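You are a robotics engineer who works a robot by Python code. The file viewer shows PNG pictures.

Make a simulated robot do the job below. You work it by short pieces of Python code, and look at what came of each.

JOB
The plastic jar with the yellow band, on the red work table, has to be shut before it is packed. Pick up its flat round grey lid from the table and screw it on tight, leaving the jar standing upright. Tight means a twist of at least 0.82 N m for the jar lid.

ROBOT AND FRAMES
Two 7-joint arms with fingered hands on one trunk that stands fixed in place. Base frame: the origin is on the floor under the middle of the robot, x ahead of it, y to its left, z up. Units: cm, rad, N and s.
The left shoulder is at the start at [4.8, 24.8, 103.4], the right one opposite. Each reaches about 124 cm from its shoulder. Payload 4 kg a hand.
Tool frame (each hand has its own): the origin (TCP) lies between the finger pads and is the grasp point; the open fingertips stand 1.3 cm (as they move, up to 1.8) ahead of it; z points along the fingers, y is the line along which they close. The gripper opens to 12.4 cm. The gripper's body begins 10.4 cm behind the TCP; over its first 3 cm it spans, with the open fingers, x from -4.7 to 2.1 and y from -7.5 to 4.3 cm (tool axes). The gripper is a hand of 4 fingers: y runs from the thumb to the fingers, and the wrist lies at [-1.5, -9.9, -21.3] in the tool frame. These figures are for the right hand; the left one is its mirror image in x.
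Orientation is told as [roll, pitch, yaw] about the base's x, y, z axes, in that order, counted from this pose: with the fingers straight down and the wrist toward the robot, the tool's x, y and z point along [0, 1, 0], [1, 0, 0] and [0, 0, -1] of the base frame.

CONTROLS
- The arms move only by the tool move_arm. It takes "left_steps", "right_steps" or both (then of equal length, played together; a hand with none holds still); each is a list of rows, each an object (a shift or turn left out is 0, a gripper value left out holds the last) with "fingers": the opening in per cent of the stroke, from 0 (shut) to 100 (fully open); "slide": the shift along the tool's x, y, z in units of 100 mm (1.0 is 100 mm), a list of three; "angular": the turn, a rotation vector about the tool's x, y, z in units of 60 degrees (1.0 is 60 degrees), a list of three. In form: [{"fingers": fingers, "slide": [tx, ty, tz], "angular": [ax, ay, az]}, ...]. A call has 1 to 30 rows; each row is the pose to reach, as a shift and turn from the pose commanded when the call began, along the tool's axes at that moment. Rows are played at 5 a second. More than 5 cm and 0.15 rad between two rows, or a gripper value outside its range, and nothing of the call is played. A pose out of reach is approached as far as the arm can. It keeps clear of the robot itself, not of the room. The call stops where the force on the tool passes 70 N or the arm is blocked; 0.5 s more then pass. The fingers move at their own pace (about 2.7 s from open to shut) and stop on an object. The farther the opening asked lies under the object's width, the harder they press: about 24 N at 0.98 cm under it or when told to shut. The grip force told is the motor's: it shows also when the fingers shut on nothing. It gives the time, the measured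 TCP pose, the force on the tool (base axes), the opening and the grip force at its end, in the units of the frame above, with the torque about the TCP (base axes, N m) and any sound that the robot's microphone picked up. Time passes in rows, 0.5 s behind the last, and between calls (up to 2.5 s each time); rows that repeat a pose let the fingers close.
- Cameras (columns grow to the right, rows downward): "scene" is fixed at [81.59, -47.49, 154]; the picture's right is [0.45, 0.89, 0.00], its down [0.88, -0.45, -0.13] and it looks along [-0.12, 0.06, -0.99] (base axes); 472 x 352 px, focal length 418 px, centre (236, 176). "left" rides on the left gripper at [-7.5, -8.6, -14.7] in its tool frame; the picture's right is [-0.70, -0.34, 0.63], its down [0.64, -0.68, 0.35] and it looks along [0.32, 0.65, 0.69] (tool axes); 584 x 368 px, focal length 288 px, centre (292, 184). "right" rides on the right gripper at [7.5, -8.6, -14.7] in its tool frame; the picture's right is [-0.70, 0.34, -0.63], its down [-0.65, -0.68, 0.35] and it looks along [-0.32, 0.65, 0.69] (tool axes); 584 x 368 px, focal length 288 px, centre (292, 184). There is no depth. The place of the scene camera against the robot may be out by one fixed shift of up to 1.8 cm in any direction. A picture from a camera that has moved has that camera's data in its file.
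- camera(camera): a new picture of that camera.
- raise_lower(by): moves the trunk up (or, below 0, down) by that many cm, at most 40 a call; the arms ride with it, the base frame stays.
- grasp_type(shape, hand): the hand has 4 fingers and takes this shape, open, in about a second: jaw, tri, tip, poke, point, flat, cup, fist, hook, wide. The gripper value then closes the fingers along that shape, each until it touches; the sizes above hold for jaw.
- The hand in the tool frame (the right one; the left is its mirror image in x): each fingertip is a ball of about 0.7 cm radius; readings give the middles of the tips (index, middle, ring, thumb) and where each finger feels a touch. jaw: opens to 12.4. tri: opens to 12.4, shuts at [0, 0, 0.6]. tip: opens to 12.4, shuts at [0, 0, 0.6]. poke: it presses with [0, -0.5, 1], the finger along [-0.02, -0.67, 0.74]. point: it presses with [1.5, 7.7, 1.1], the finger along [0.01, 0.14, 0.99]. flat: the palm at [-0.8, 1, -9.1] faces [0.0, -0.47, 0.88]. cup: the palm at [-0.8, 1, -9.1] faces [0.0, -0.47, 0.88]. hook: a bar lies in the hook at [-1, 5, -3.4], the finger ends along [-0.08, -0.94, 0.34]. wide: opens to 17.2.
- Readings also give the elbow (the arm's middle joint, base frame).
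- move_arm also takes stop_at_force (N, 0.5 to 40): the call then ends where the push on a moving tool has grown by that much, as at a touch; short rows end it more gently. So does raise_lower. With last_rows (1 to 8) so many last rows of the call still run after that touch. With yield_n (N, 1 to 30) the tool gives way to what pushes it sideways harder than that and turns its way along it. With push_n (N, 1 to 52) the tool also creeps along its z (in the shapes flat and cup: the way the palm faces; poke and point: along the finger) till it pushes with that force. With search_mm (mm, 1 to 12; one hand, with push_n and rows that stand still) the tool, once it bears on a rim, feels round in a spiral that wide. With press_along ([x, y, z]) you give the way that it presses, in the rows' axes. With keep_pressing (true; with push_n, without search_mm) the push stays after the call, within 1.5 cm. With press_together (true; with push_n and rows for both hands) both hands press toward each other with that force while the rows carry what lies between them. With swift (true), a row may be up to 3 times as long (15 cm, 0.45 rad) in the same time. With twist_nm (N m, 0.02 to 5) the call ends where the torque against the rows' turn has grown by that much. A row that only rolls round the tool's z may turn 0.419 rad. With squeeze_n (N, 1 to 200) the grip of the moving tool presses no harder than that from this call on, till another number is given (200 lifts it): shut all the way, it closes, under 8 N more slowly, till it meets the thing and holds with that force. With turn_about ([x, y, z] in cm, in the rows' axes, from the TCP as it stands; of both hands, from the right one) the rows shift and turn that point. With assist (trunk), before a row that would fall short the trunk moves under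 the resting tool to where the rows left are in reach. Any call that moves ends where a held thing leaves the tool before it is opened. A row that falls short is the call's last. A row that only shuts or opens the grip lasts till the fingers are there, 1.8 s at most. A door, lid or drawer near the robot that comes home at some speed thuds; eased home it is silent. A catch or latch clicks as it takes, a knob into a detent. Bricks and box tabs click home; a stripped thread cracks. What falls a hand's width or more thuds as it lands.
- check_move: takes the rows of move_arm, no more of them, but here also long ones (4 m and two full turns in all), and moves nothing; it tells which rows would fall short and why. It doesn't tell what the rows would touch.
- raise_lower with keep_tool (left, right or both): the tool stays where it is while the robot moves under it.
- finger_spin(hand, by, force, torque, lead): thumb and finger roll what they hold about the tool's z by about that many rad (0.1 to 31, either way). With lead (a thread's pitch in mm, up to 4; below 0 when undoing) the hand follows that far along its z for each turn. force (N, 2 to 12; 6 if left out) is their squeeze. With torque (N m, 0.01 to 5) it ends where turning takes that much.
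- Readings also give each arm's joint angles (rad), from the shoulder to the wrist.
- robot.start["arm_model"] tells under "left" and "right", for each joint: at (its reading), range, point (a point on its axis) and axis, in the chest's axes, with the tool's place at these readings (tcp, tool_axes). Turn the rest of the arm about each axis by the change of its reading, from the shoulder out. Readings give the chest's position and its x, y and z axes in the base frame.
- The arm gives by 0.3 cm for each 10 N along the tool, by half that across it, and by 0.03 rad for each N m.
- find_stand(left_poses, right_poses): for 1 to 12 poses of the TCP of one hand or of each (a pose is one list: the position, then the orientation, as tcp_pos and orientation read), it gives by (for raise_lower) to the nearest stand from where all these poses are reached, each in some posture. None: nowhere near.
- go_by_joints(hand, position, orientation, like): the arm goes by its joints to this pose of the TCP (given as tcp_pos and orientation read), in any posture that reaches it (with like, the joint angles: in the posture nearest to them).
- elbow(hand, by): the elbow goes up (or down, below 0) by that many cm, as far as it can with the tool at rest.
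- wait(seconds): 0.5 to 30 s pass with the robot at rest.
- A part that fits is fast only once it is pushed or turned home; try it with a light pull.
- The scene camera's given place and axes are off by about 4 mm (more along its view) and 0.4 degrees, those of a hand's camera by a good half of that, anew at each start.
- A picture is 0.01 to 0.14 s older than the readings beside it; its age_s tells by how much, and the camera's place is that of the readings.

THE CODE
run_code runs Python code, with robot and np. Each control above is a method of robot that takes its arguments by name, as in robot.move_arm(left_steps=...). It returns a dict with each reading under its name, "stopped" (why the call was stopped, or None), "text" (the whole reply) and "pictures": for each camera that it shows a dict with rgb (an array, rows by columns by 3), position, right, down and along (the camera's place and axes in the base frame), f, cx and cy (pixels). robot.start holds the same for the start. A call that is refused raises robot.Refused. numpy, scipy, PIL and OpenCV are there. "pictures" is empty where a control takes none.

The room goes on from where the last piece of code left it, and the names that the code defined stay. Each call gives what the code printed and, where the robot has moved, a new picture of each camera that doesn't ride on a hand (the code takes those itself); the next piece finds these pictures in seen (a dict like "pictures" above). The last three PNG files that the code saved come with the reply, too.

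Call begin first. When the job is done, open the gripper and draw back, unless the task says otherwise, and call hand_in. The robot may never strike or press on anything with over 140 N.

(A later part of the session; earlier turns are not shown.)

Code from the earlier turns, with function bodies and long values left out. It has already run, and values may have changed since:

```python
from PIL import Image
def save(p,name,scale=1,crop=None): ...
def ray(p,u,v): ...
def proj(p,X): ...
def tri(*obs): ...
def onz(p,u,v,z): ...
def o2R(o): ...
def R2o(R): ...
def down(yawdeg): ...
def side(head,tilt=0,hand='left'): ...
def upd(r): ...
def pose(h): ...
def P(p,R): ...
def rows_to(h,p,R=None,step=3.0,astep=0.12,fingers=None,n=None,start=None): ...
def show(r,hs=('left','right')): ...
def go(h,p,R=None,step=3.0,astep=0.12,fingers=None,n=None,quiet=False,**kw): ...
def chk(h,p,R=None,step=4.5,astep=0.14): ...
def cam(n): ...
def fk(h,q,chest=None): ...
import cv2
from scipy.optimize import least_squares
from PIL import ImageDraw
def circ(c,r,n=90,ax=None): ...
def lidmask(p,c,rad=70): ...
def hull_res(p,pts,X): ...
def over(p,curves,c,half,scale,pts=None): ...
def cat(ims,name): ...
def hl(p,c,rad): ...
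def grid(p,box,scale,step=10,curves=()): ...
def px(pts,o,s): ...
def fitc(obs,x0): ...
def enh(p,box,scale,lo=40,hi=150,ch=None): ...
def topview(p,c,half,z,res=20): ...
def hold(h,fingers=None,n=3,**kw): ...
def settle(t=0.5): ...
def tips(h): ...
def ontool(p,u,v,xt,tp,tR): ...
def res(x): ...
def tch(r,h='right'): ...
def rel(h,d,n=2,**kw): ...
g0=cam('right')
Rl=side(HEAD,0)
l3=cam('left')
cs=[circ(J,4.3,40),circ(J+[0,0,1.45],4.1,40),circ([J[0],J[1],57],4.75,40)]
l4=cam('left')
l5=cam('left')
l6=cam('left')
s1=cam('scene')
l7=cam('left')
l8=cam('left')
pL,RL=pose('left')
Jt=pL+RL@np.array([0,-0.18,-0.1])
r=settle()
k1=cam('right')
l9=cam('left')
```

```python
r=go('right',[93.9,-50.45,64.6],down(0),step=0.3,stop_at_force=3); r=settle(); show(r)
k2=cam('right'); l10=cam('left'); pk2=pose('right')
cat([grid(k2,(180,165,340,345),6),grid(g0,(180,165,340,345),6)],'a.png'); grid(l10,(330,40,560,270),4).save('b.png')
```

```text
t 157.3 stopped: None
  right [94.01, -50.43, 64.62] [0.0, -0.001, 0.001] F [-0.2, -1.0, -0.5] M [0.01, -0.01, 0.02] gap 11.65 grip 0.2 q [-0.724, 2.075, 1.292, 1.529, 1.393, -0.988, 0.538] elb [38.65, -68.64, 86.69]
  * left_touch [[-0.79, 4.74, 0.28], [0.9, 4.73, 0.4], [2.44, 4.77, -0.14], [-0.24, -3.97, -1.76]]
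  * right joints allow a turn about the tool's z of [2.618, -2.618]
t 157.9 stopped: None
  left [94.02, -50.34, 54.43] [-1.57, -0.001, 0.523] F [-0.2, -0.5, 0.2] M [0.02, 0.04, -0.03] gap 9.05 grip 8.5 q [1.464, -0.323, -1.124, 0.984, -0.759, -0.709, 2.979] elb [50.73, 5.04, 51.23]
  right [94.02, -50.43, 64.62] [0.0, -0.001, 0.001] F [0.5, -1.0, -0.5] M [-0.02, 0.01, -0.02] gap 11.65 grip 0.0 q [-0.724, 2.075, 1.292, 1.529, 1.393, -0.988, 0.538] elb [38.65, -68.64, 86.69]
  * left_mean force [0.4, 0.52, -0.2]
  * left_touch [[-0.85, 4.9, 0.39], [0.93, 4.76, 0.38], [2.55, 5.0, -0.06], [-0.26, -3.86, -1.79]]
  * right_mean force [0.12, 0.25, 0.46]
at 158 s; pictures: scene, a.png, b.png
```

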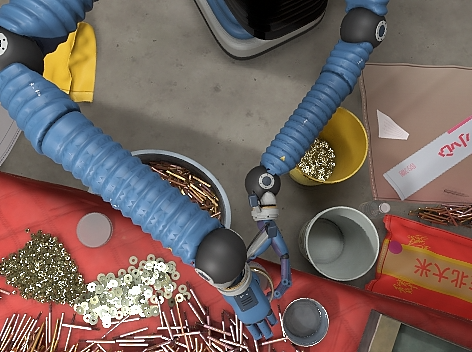

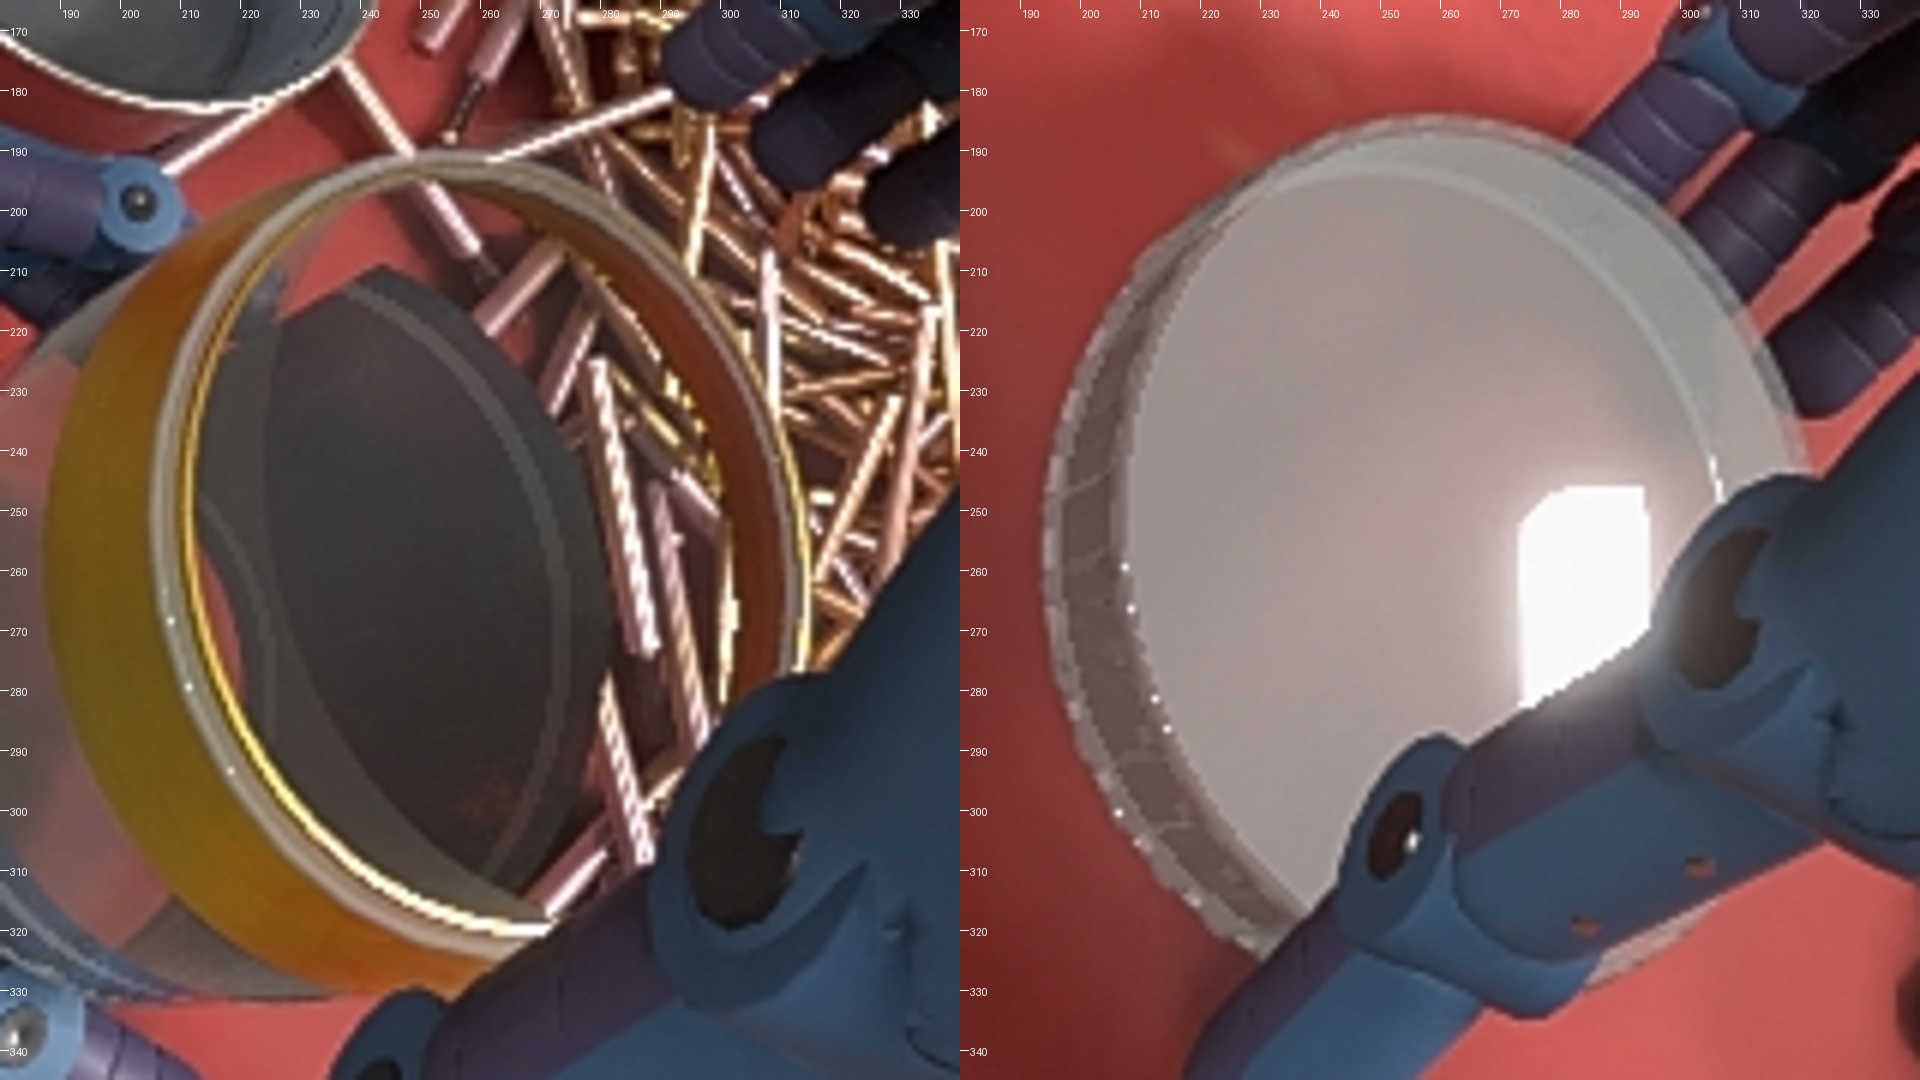

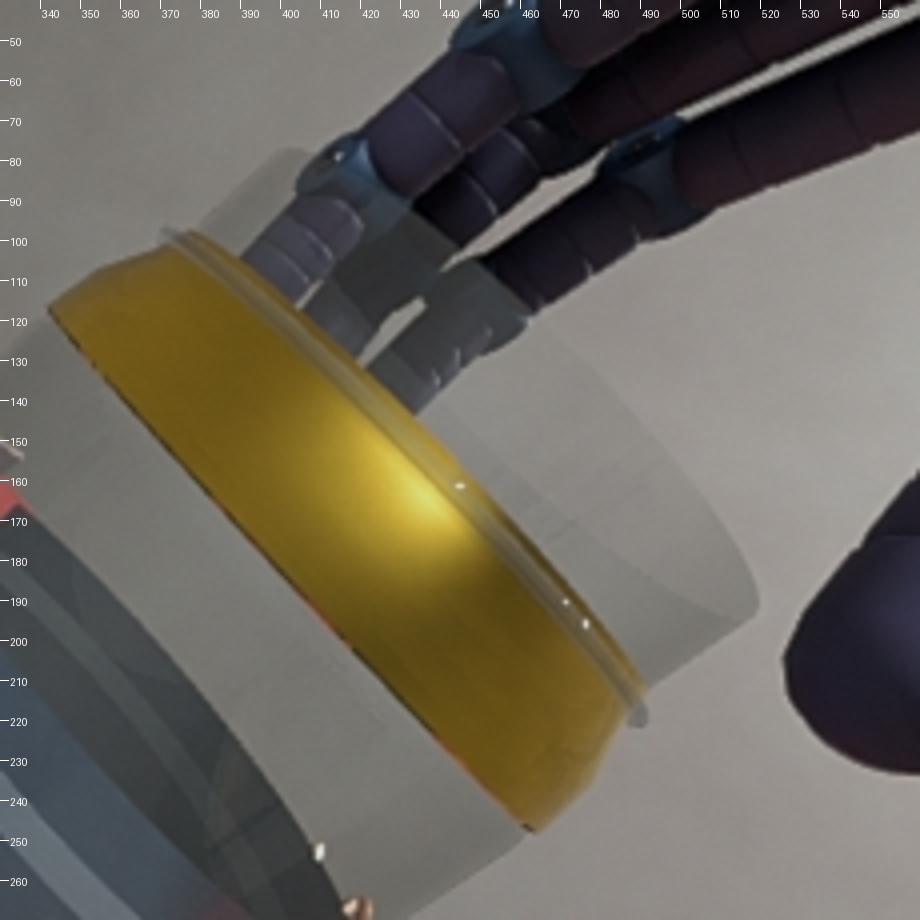

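```python
r=hold('left',0,3,squeeze_n=3); tch(r,'left')
def toolcam(p,pose_):
    tp,tR=pose_; q=dict(p); q['position']=tR.T@(p['position']-tp)
    for k in('right','down','along'): q[k]=tR.T@p[k]
    return q
TC=toolcam(k2,pk2); print({k:np.round(TC[k],3) for k in ('position','right','down','along')})
def astool(p): q=dict(TC); q['rgb']=p['rgb']; return q
ring=px([(150,500),(153,600),(175,700),(215,790),(280,870),(350,925),(440,955),(160,400),(185,310),(230,235),(300,178),(380,153),(450,150),(550,175),(640,237),(715,335),(772,450),(797,560),(798,650)],(180,165),6)
for z in (1.2,1.4,1.6):
    s=least_squares(lambda x:hull_res(TC,ring,circ([x[0],x[1],z],x[2],180)),[0.01,0.01,4.3],diff_step=1e-3,x_scale=1); print('ring',z,s.x.round(3),np.std(s.fun).round(2))
s=least_squares(lambda x:hull_res(TC,ring,circ([x[0]-10,x[1]-10,x[3]],x[2],180)),[10,10,4.3,1.4],diff_step=1e-4); print('ring free',(s.x-[10,10,0,0]).round(3),np.std(s.fun).round(2))
# lid outline in g0 (on the table, tool z of table = 46.36-45.05)
def lidpts(p,cen=(256,256),rad=82):
    im=p['rgb'].astype(float); red=(im[...,0]-0.5*(im[...,1]+im[...,2]))/(im.sum(-1)/3+1)
    return red
fl=px([(82,530),(88,440),(110,360),(140,300),(175,250),(95,630),(115,700),(150,790),(200,865),(250,920),(295,955)],(180,165),6)
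tp_=px([(300,160),(380,125),(470,113),(560,125),(650,168),(730,245),(800,345),(848,450),(700,958),(650,978)],(180,165),6)
def rl(x):
    X=np.r_[circ([x[0]-10,x[1]-10,1.31],x[2],180),circ([x[0]-10,x[1]-10,1.31-x[4]],x[3],180)]
    return np.r_[hull_res(TC,np.r_[fl,tp_],X),(x[4]-1.55)*3]
s=least_squares(rl,[10,10,4.4,4.25,1.55],diff_step=1e-4); xl=s.x-[10,10,0,0,0]; print('lid',xl.round(3),np.std(s.fun).round(2))
grid(astool(g0),(180,165,340,345),6,curves=[circ([xl[0],xl[1],1.31],xl[2]),circ([xl[0],xl[1],1.31-xl[4]],xl[3]),circ([xl[0],xl[1],1.31],4.1)]).save('a.png')
```

```text
161.0 [94.02, -50.33, 54.46] gap 8.81 grip 3.0 F [-0.09, -0.09, 0.18] M [0.03, 0.0, 0.0] touch [[-0.84, 4.55, 0.34], [0.84, 4.48, 0.42], None, [0.09, -4.67, 0.45]]  
{'position': array([  7.399,  -8.528, -14.719]), 'right': array([-0.696,  0.338, -0.634]), 'down': array([-0.644, -0.683,  0.344]), 'along': array([-0.317,  0.648,  0.693])}
ring 1.2 [-0.322  0.178  4.324] 1.16
ring 1.4 [-0.418  0.288  4.378] 1.16
ring 1.6 [-0.515  0.397  4.433] 1.16
ring free [-4.699  5.115  6.776 10.227] 1.16
lid [-0.297  0.039  4.69   4.584  1.07 ] 0.68
at 161 s; pictures: scene, a.png
```

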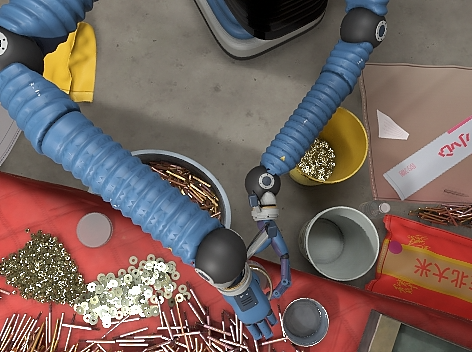

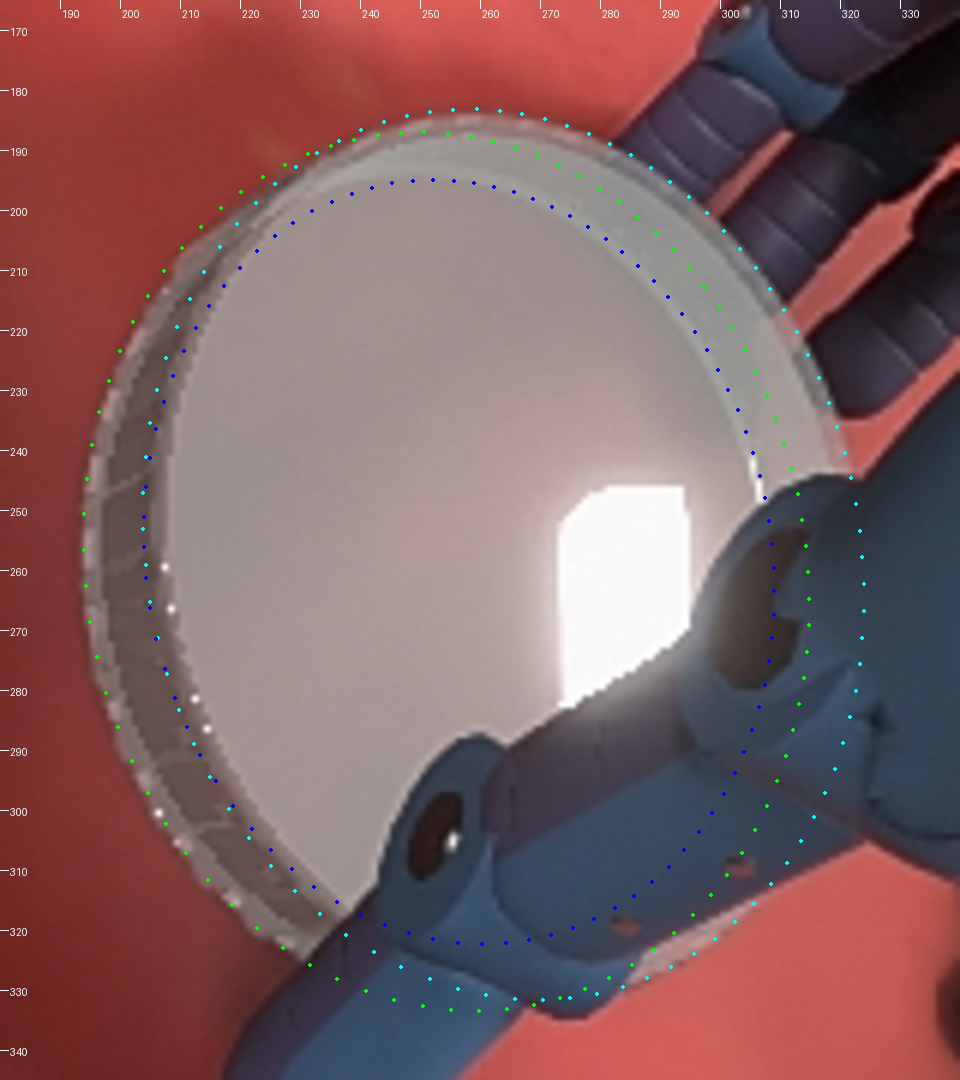

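```python
from scipy.ndimage import map_coordinates, gaussian_filter1d
def samp(img,uv): return map_coordinates(img,[uv[...,1]-0.5,uv[...,0]-0.5],order=1,mode='nearest')
def ringfit(p,c0,z,R=None,valid=None,it=3):
    im=p['rgb'].astype(float); sat=(im.max(-1)-im.min(-1))/(im.max(-1)+1); sc_=sat-0.15*im.min(-1)/128
    c=np.array(c0[:2],float); rr=4.2 if R is None else R
    for k in range(it):
        th=np.linspace(0,2*np.pi,120,endpoint=False); w=(0.6,0.3,0.2)[k]; ds=np.linspace(-w,w,61); pts=[]
        for t in th:
            e=np.array([np.cos(t),np.sin(t)]); X=np.c_[c+np.outer(rr+ds,e),np.full(len(ds),z)]; uv=proj(p,X)
            if valid is not None and not valid(uv[30]): continue
            v=gaussian_filter1d(samp(sc_,uv),0.05/(ds[1]-ds[0])); i=np.argmin(v)
            if 2<i<58 and min(v[:i].max(),v[i:].max())-v[i]>0.1 and samp(im.mean(-1),uv[i:i+1])[0]>85: pts.append(X[i,:2])
        pts=np.array(pts)
        f=lambda x: np.linalg.norm(pts-x[:2],axis=1)-(x[2] if R is None else R)
        s=least_squares(f,[c[0],c[1],rr],loss='cauchy',f_scale=0.04); c=s.x[:2]; rr=s.x[2] if R is None else R
    return c,rr,float(np.median(np.abs(s.fun))),pts
views=[]
for y in (0,40,80,40,0,-45,-90):
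    r=go('right',[94.0,-50.45,64.65],down(y),astep=0.1,quiet=True,n=8); r=settle()
    print(y,r['right_tcp_pos'],r['right_orientation'],r['right_joint angles'],r['right_elbow'],r['left_tcp_pos'],r['stopped'])
    views.append((y,cam('right'),pose('right'),cam('left')))
ims=[]
for y,p,ps,_ in views:
    c,rr,e,pts=ringfit(p,[94.25,-50.8],63.2); print(y,c.round(2),round(rr,3),round(e,3),len(pts))
    ims.append(grid(p,(180,170,340,340),3,curves=[np.c_[pts,np.full(len(pts),63.2)]]))
cat(ims[:3]+ims[-1:],'a.png')
```

```text
0 [94.08, -50.39, 64.65] [0.0, -0.001, 0.001] [-0.724, 2.075, 1.292, 1.525, 1.395, -0.986, 0.536] [38.65, -68.64, 86.69] [94.03, -50.34, 54.46] None
40 [93.87, -50.63, 64.63] [-0.005, 0.003, 0.694] [-0.848, 2.089, 1.443, 1.356, 1.913, -1.026, -0.466] [40.0, -68.36, 84.23] [94.02, -50.34, 54.46] None
80 [94.06, -50.29, 64.67] [0.006, -0.001, 1.396] [-0.913, 2.224, 1.504, 1.079, 2.229, -1.424, -1.265] [45.48, -64.07, 83.81] [94.03, -50.32, 54.45] None
40 [93.94, -50.55, 64.7] [-0.001, -0.005, 0.699] [-0.778, 2.094, 1.351, 1.354, 1.97, -0.998, -0.487] [39.5, -68.17, 85.81] [94.01, -50.35, 54.46] None
0 [94.11, -50.36, 64.58] [0.0, 0.005, -0.004] [-0.653, 2.093, 1.171, 1.524, 1.433, -0.941, 0.55] [38.41, -68.35, 88.97] [94.01, -50.35, 54.45] None
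-45 [93.93, -50.54, 64.74] [0.0, -0.004, -0.781] [-0.602, 2.192, 1.105, 1.548, 1.162, -1.325, 1.429] [41.97, -65.01, 91.4] [94.08, -50.44, 54.54] None
-90 [94.15, -50.5, 64.36] [0.003, 0.0, -1.571] [-0.637, 2.354, 1.082, 1.363, 1.304, -1.738, 2.053] [48.27, -59.2, 92.5] [94.07, -50.44, 54.53] None
0 [ 93.75 -50.91] 4.323 0.006 57
40 [ 93.94 -50.86] 4.23 0.015 53
80 [ 94.08 -51.03] 4.177 0.022 47
40 [ 94.31 -50.97] 4.327 0.02 47
0 [ 94.07 -51.2 ] 4.417 0.006 56
-45 [ 93.83 -50.91] 4.392 0.006 70
-90 [ 93.53 -50.76] 4.433 0.004 53
at 182 s; pictures: scene, a.png
```

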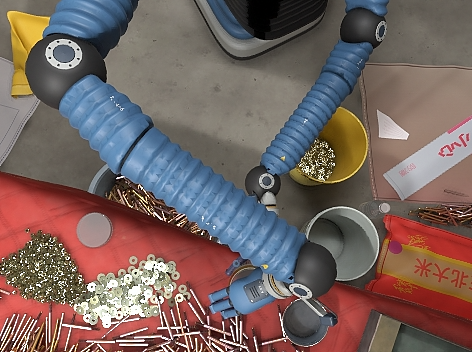

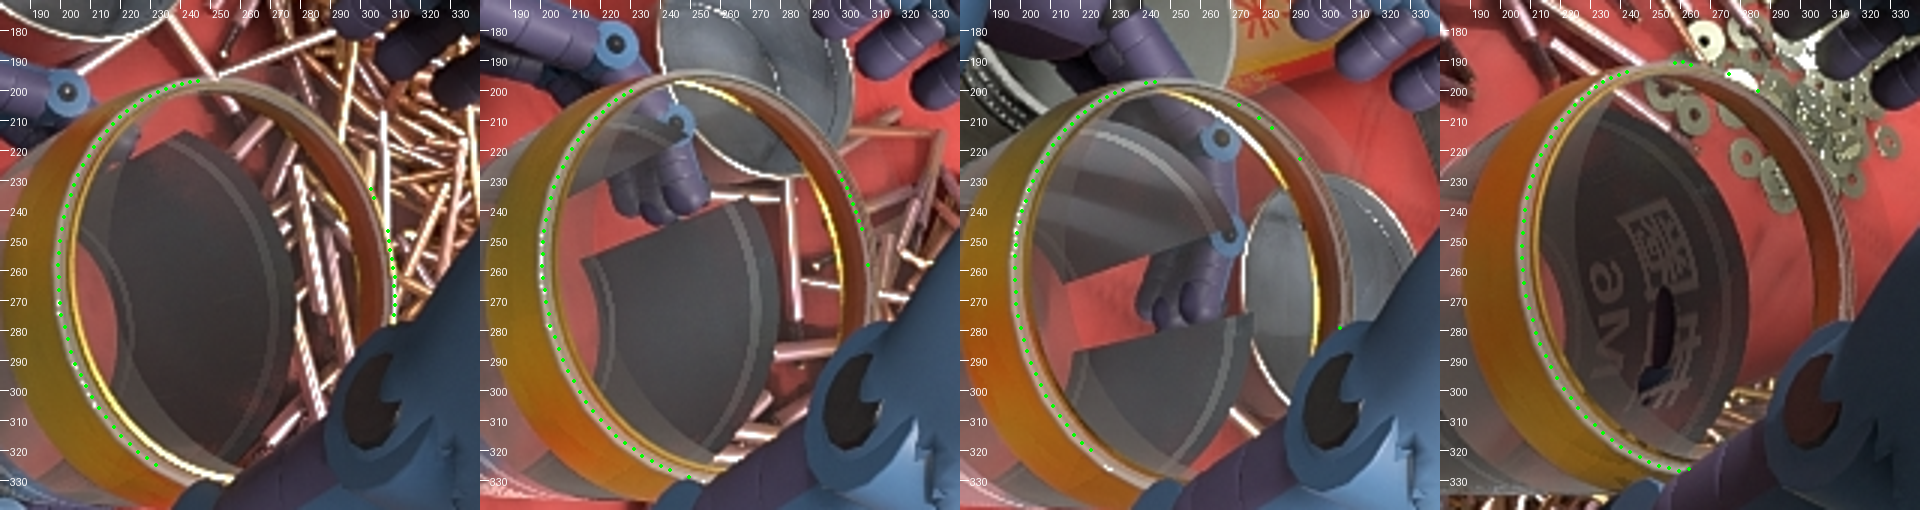

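```python
def nearpts(p,ps,z=63.2):
    c,rr,e,pts=ringfit(p,[93.9,-50.9],z,R=4.28)
    az=(p['position'][:2]-c); az/=np.linalg.norm(az); k=((pts-c)@az)>0.3
    return pts[k]
NP=[nearpts(p,ps) for y,p,ps,_ in views]
def f(x):
    out=[]
    for (y,p,ps,_),pts in zip(views,NP):
        b=ps[1][:2,:2]@(x[3:5]-1); out.append(np.linalg.norm(pts-b-x[:2],axis=1)-x[2])
    return np.concatenate(out)
s=least_squares(f,[93.9,-50.9,4.28,1,1],loss='cauchy',f_scale=0.05); print(s.x-[0,0,0,1,1],np.median(abs(s.fun)))
RB=s.x[2]; bias=s.x[3:5]-1
for (y,p,ps,_),pts in zip(views,NP):
    c=least_squares(lambda x:np.linalg.norm(pts-x,axis=1)-RB,[93.9,-50.9],loss='cauchy',f_scale=0.04).x
    print(y,c.round(2),(c-ps[1][:2,:2]@bias).round(2),len(pts))
ln=cam('left')
def jarc(c,ax=(0,0,1)):
    ax=np.array(ax,float);ax/=np.linalg.norm(ax); b=np.array([c[0],c[1],45.05])
    return [circ(b+ax*h,r_,50,ax) for h,r_ in ((18.2,4.35),(19.7,4.1),(12.4,4.72),(0.3,4.6),(16.1,4.72))]
cat([grid(l3,(140,50,540,368),2,step=20,curves=jarc([94.6,-50.4])),grid(ln,(140,50,540,368),2,step=20,curves=jarc([93.85,-50.9]))],'a.png')
cat([grid(l3,(150,280,290,368),6,step=20,curves=jarc([94.6,-50.4])),grid(ln,(150,280,290,368),6,step=20,curves=jarc([93.85,-50.9]))],'b.png')
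```

```text
[ 94.0050419  -50.744449     4.25276628  -0.16830721  -0.14171124] 0.0812854234427669
0 [ 93.72 -50.83] [ 93.86 -50.66] 42
40 [ 93.97 -50.87] [ 93.97 -50.65] 47
80 [ 94.16 -51.01] [ 94.02 -50.84] 48
40 [ 94.22 -50.97] [ 94.22 -50.75] 43
0 [ 94.05 -51.02] [ 94.19 -50.85] 45
-45 [ 93.86 -50.75] [ 94.08 -50.73] 44
-90 [ 93.71 -50.65] [ 93.87 -50.79] 45
at 184 s; pictures: a.png, b.png
```

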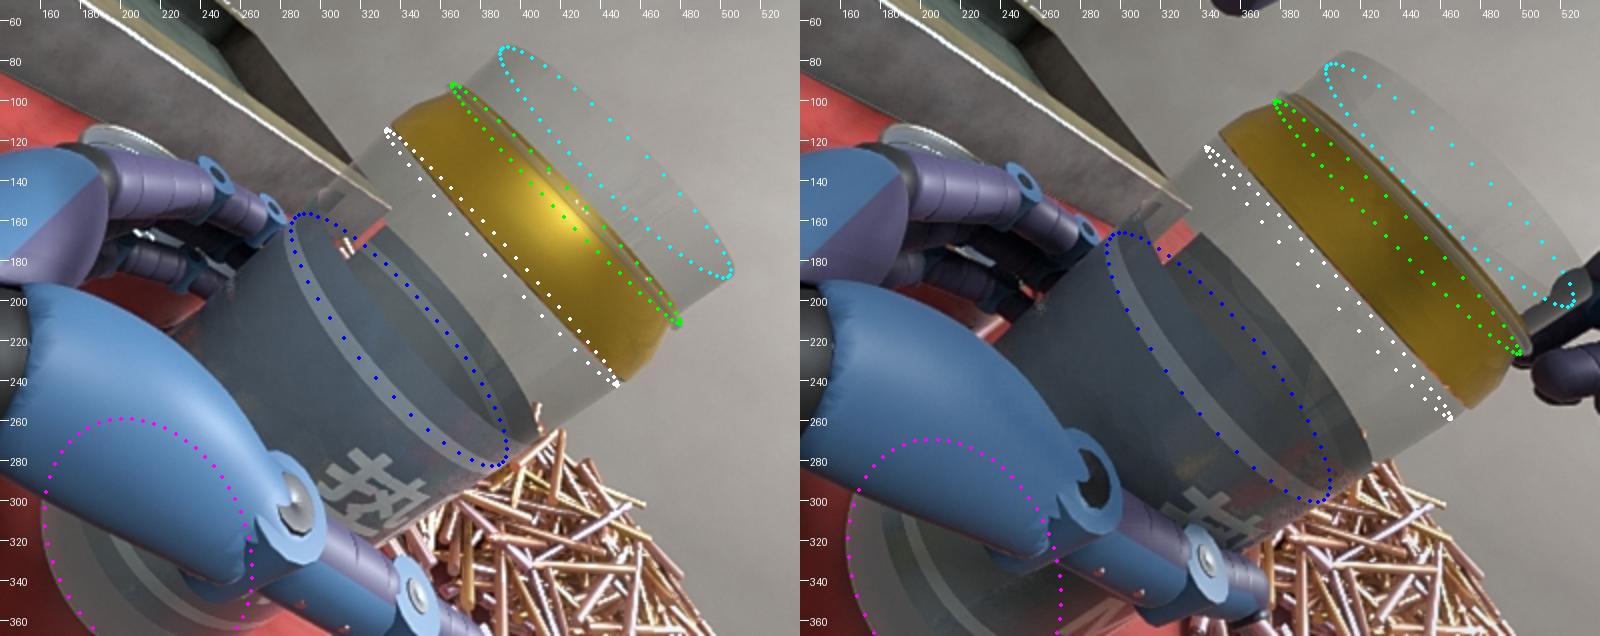

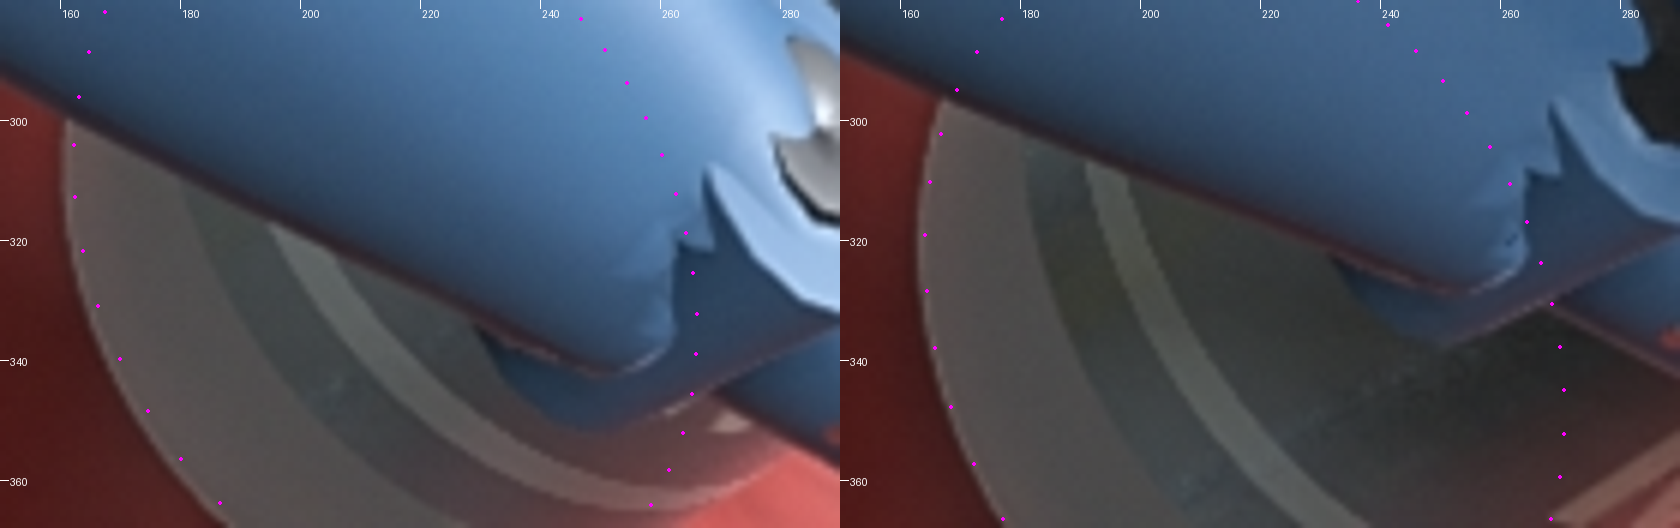

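```python
r=go('right',[94.0,-50.5,72],down(-90),step=2,quiet=True)
r=go('right',[84,-60,73],down(0),step=2.5,astep=0.13,quiet=True)
r=go('right',[65.2,-80.0,60],down(0),step=3); settle()
r=hold('left',88,6); tch(r,'left')
la=cam('left')
r=go('left',np.array([93.85,-50.65,54.5])+Rl[:,2]*1.0-Rl[:,1]*0.35,Rl,step=0.2,stop_at_force=2); r=settle(); tch(r,'left')
lb=cam('left')
r=hold('left',0,10,squeeze_n=3); tch(r,'left')
r=hold('left',0,5,squeeze_n=8); tch(r,'left'); print(r['left_fingertips'])
lc=cam('left')
cat([grid(p,(140,50,560,368),2,step=20,curves=jarc([93.85,-50.7])) for p in (la,lc)],'a.png')
s1=cam('scene'); grid(s1,(210,220,340,352),7).save('b.png')
```

```text
t 193.8 stopped: None
  right [64.97, -79.99, 60.24] [0.001, 0.0, -0.003] F [0.3, -0.4, 0.3] M [0.01, 0.01, -0.01] gap 11.65 grip 0.0 q [-0.494, 1.398, 1.176, 1.714, 1.508, -1.073, -0.017] elb [7.07, -76.77, 75.78]
  * left_touch [[-0.74, 4.47, 0.4], [0.94, 4.47, 0.34], None, [0.15, -4.71, 0.34]]
  * right joints allow a turn about the tool's z of [2.967, -2.793]
196.7 [94.06, -50.47, 54.55] gap 10.98 grip 0.1 F [-0.06, 0.04, -0.16] M [0.01, -0.01, -0.04] touch None  
t 198.6 stopped: None
  left [93.97, -51.67, 54.56] [-1.574, 0.007, 0.521] F [0.1, -0.4, -0.7] M [0.02, 0.01, 0.01] gap 10.98 grip 0.0 q [1.452, -0.356, -1.098, 0.939, -0.794, -0.688, 2.995] elb [49.85, 3.72, 51.83]
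  * left joints allow a turn about the tool's z of [0.175, -2.094]
199.2 [93.96, -51.68, 54.59] gap 10.98 grip 0.0 F [0.02, 0.31, 0.35] M [0.0, 0.01, -0.02] touch None  
202.2 [93.97, -51.66, 54.58] gap 9.18 grip 3.1 F [0.22, -0.04, 0.2] M [0.0, -0.05, 0.01] touch [[-0.84, 4.75, 0.41], [0.83, 4.78, 0.33], None, [-0.21, -3.7, -2.75]]  
203.3 [93.97, -51.67, 54.59] gap 9.1 grip 8.5 F [0.24, 0.06, 0.05] M [0.0, -0.05, 0.0] touch [[-0.81, 4.78, 0.4], [0.91, 4.73, 0.32], [2.49, 4.94, -0.16], [-0.25, -3.77, -2.58]]  
[[-0.75, 5.26, 0.51], [0.87, 5.25, 0.43], [2.49, 5.46, 0.0], [-0.05, -5.02, 0.72]]
at 204 s; pictures: scene, a.png, b.png
```

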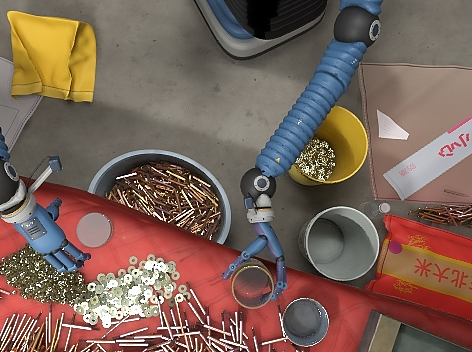

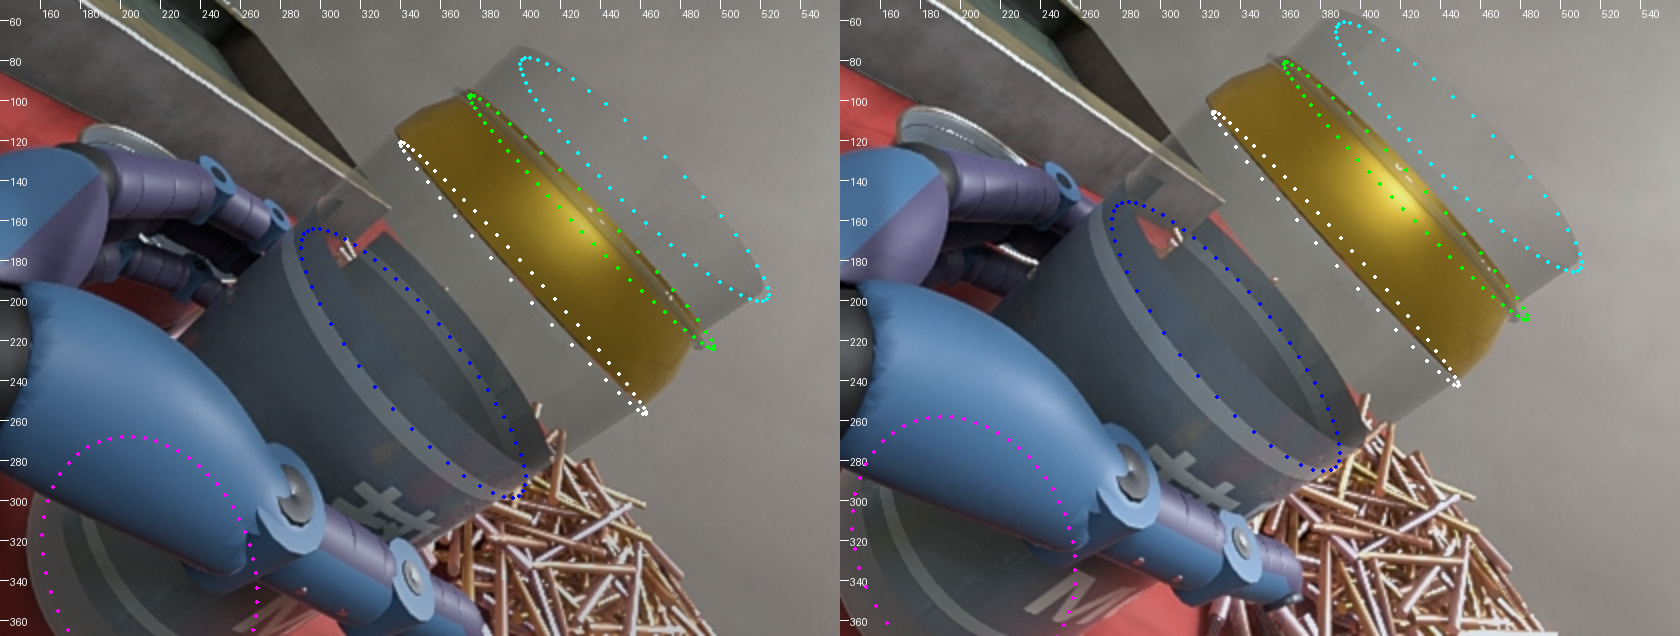

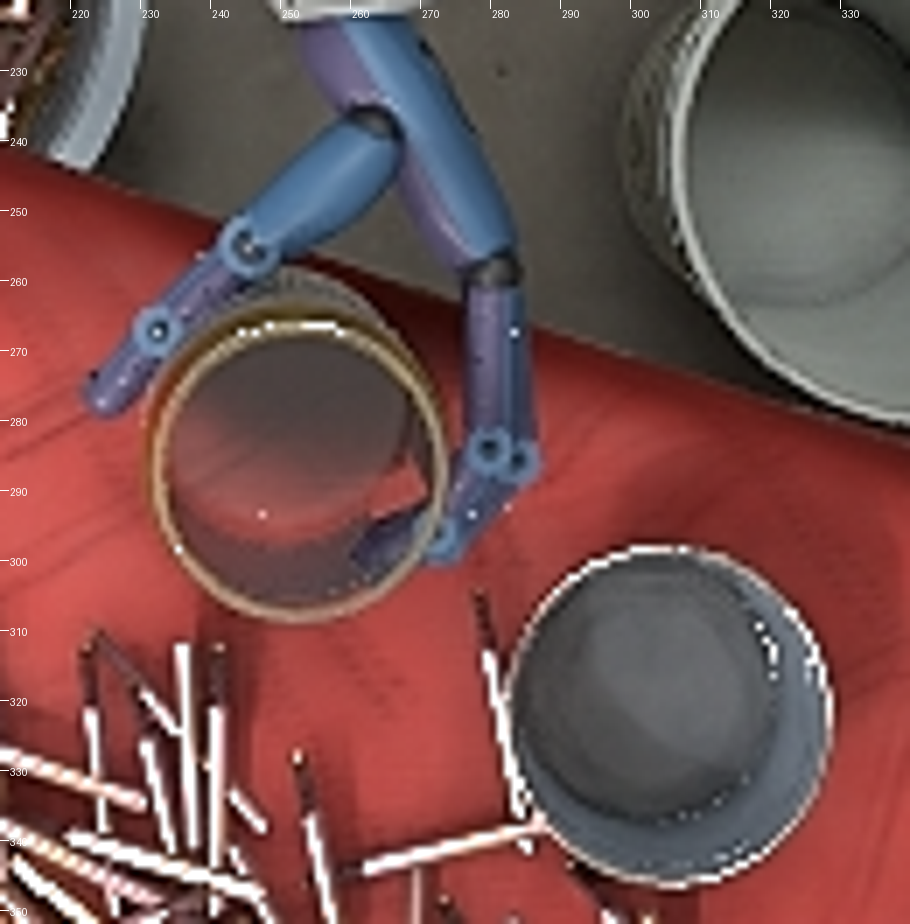

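```python
def bandpts(p):
    im=p['rgb'].astype(float); ye=(im[...,0]+im[...,1])/2-im[...,2]; m=((ye/(im.mean(-1)+1)>0.55)&(im[...,1]>0.55*im[...,0])).astype(np.uint8)
    m[:,:290]=0; m[268:]=0; m=cv2.morphologyEx(m,cv2.MORPH_OPEN,np.ones((5,5),np.uint8))
    n,lab,st,cen=cv2.connectedComponentsWithStats(m); k=1+np.argmax(st[1:,4]); return cen[k].round(1),st[k]
print(bandpts(lc))
r=hold('left',0,5,squeeze_n=16); tch(r,'left'); print(bandpts(cam('left')))
r=hold('left',0,5,squeeze_n=200); tch(r,'left'); print(bandpts(cam('left')))
for i in range(4):
    r=settle(1.0); tch(r,'left'); ld=cam('left'); b=bandpts(ld); print(b)
print(r['left_fingertips'])
cat([grid(p,(140,30,560,368),2,step=20,curves=jarc([93.85,-50.7])) for p in (lc,ld)],'a.png')
```

```text
(array([402. , 156.4]), array([ 326,   85,  145,  151, 8244], dtype=int32))
207.0 [93.96, -51.66, 54.6] gap 9.22 grip 16.5 F [-0.39, -0.11, 0.54] M [0.0, -0.04, -0.01] touch [[-0.83, 5.05, 0.29], [0.87, 4.94, 0.42], [2.54, 5.04, -0.02], [-0.25, -3.47, -2.85]]  
(array([400.2, 154.5]), array([ 325,   84,  144,  149, 7990], dtype=int32))
208.2 [93.96, -51.67, 54.6] gap 9.28 grip 24.2 F [-0.45, 0.08, 0.85] M [0.03, 0.02, -0.02] touch [[-0.82, 5.1, 0.14], [0.91, 5.0, 0.52], [2.61, 5.14, -0.11], [-0.22, -3.42, -2.63]]  
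(array([399.3, 152.7]), array([ 325,   83,  142,  147, 7900], dtype=int32))
209.3 [93.95, -51.67, 54.6] gap 9.25 grip 23.8 F [-0.49, -0.18, 0.76] M [0.02, -0.03, 0.05] touch [[-0.83, 5.12, 0.27], [0.91, 4.99, 0.42], [2.63, 5.06, -0.11], [-0.18, -3.33, -2.82]]  
(array([399.1, 153.5]), array([ 325,   83,  142,  148, 7960], dtype=int32))
210.4 [93.96, -51.67, 54.6] gap 9.25 grip 24.0 F [-0.65, -0.13, 1.0] M [0.04, 0.02, 0.02] touch [[-0.79, 5.1, 0.21], [0.88, 5.0, 0.4], [2.6, 5.13, -0.1], [-0.24, -3.42, -2.82]]  
(array([399. , 153.4]), array([ 325,   83,  142,  148, 7946], dtype=int32))
211.5 [93.98, -51.66, 54.59] gap 9.11 grip 23.8 F [0.08, 0.28, 0.94] M [0.02, -0.06, 0.02] touch [[-0.8, 4.84, 0.28], [0.94, 4.92, 0.36], [2.63, 5.0, -0.07], [-0.06, -3.67, -2.41]]  
(array([399.9, 155.2]), array([ 325,   84,  144,  150, 8097], dtype=int32))
212.6 [93.98, -51.66, 54.59] gap 9.1 grip 24.2 F [0.43, 0.07, 0.12] M [0.07, -0.06, -0.02] touch [[-0.79, 4.97, 0.31], [0.9, 4.87, 0.33], [2.59, 4.97, -0.1], [-0.12, -3.68, -2.41]]  
(array([399.9, 155.4]), array([ 325,   84,  144,  150, 8129], dtype=int32))
[[-0.84, 5.21, 0.46], [0.88, 5.36, 0.51], [2.59, 5.48, -0.02], [0.13, -4.76, 0.82]]
at 213 s; pictures: scene, a.png
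```

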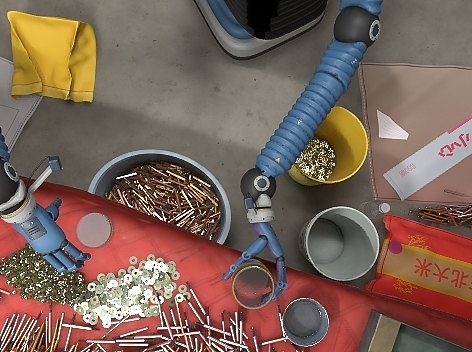

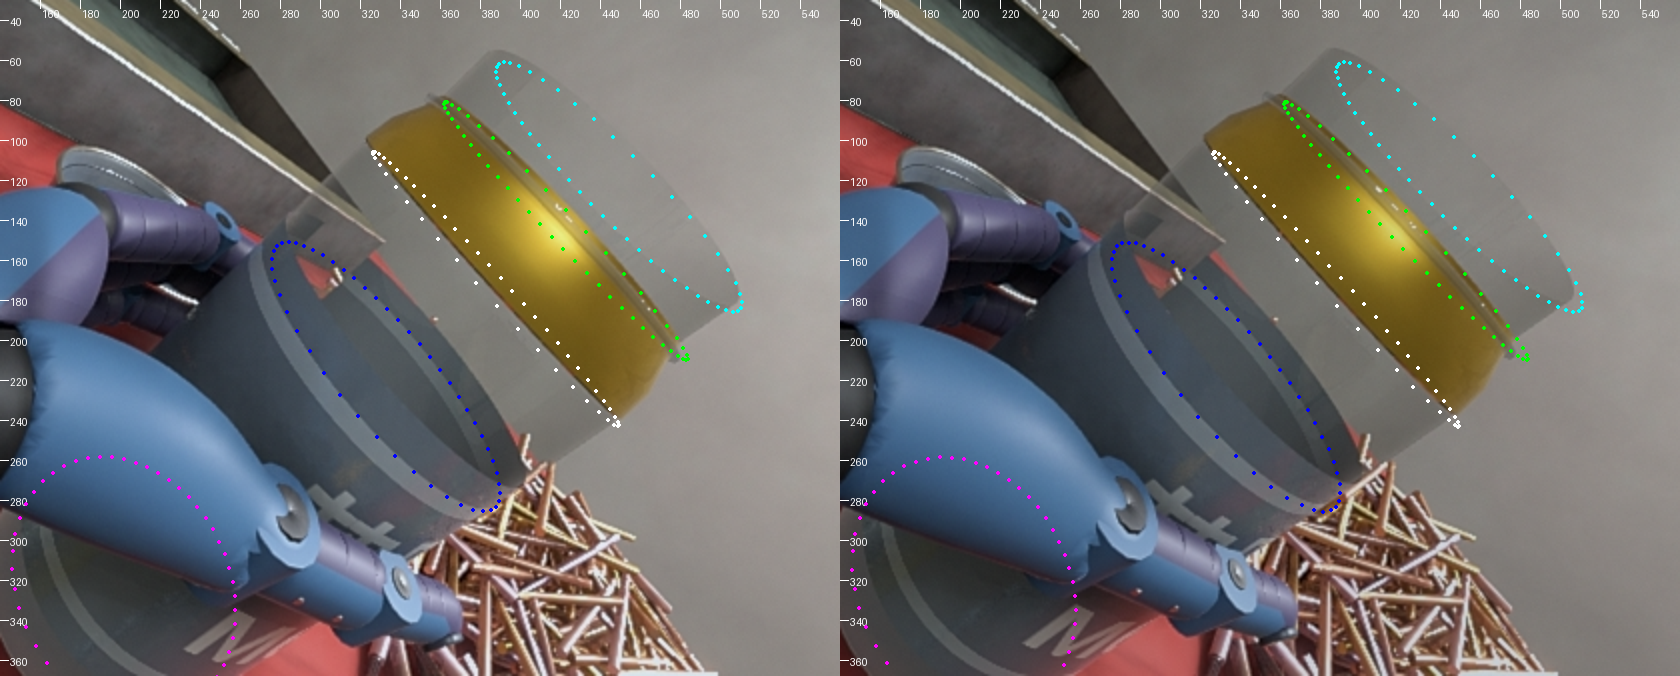

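```python
def sideview(p,c,w=7,z0=60.5,z1=68.5,res=70,lines=True):
    a=np.array([c[0],c[1]])-p['position'][:2]; a/=np.linalg.norm(a); e=np.array([a[1],-a[0]])
    S,Z=np.meshgrid(np.arange(-w,w,1/res),np.arange(z1,z0,-1/res))
    X=np.stack([c[0]+S*e[0],c[1]+S*e[1],Z],-1); uv=proj(p,X.reshape(-1,3)).reshape(S.shape+(2,)).astype(np.float32)-0.5
    im=Image.fromarray(cv2.remap(p['rgb'],uv[...,0],uv[...,1],cv2.INTER_CUBIC)); d=ImageDraw.Draw(im)
    for s_ in range(-w,w+1): d.line([((s_+w)*res,0),((s_+w)*res,10)],fill='lime'); d.text(((s_+w)*res+2,10),str(s_),fill='lime')
    for z in range(int(np.ceil(z0)),int(z1)+1): d.line([(0,(z1-z)*res),(10,(z1-z)*res)],fill='lime'); d.text((12,(z1-z)*res-4),str(z),fill='lime')
    return im,e
JC=np.array([94.15,-50.55])
im,e=sideview(cam('left'),JC); im.save('a.png'); print(e)
r=go('right',[65.1,-80.05,50],down(0),step=2,fingers=86); settle()
q4=cam('right')
r=go('right',[65.15,-80.05,47.5],down(0),step=1); settle()
r=go('right',[65.15,-80.05,45.5],down(0),step=0.15,stop_at_force=2.0); r=settle(); tch(r)
g2=cam('right')
cat([grid(g2,(180,165,340,345),5),grid(g0,(180,165,340,345),5)],'b.png')
```

```text
[-0.44024255 -0.89787889]
t 216.9 stopped: None
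  right [65.18, -80.03, 50.03] [0.001, 0.003, -0.002] F [0.0, -0.3, 0.0] M [-0.02, -0.01, -0.02] gap 10.92 grip 0.1 q [-0.574, 1.403, 1.052, 1.698, 1.497, -0.864, -0.021] elb [6.84, -76.57, 75.44]
  * left_touch [[-0.79, 4.98, 0.29], [0.85, 4.89, 0.42], [2.63, 5.02, -0.02], [-0.24, -3.72, -2.29]]
  * right joints allow a turn about the tool's z of [2.967, -2.967]
t 218.4 stopped: None
  right [65.28, -80.2, 47.4] [-0.003, -0.003, 0.007] F [0.2, 0.1, -0.7] M [0.0, 0.02, 0.02] gap 10.89 grip 0.1 q [-0.583, 1.408, 1.005, 1.688, 1.499, -0.805, -0.035] elb [7.38, -76.55, 75.54]
  * left_touch [[-0.85, 4.99, 0.27], [0.86, 4.89, 0.38], [2.62, 4.95, 0.01], [-0.19, -3.53, -2.67]]
  * right joints allow a turn about the tool's z of [2.967, -2.793]
t 221.5 stopped: stopped in row 10 (right hand): the force on the tool changed by as much as was asked; the commanded pose now lies on the row's line, as far along as the tool got
  right [65.14, -80.13, 46.31] [0.001, 0.0, -0.003] F [-0.9, 0.9, -0.1] M [-0.01, -0.02, -0.03] gap 10.9 grip 0.1 q [-0.585, 1.412, 0.986, 1.688, 1.489, -0.782, -0.019] elb [7.17, -76.84, 75.5]
  * left_touch [[-0.82, 4.98, 0.28], [0.97, 4.99, 0.34], [2.6, 5.08, 0.01], [-0.12, -3.61, -2.43]]
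  * right joints allow a turn about the tool's z of [2.967, -2.793]
  * stopped in row 10 (right hand) the force on the tool changed by as much as was asked; the commanded pose now lies on the row's line, as far along as the tool got
222.0 [65.12, -80.16, 46.28] gap 10.9 grip 0.0 F [0.21, -0.06, 0.35] M [-0.01, -0.03, 0.01] touch [None, [-1.13, 6.15, 1.25], None, None]
at 222 s; pictures: scene, a.png, b.png
```

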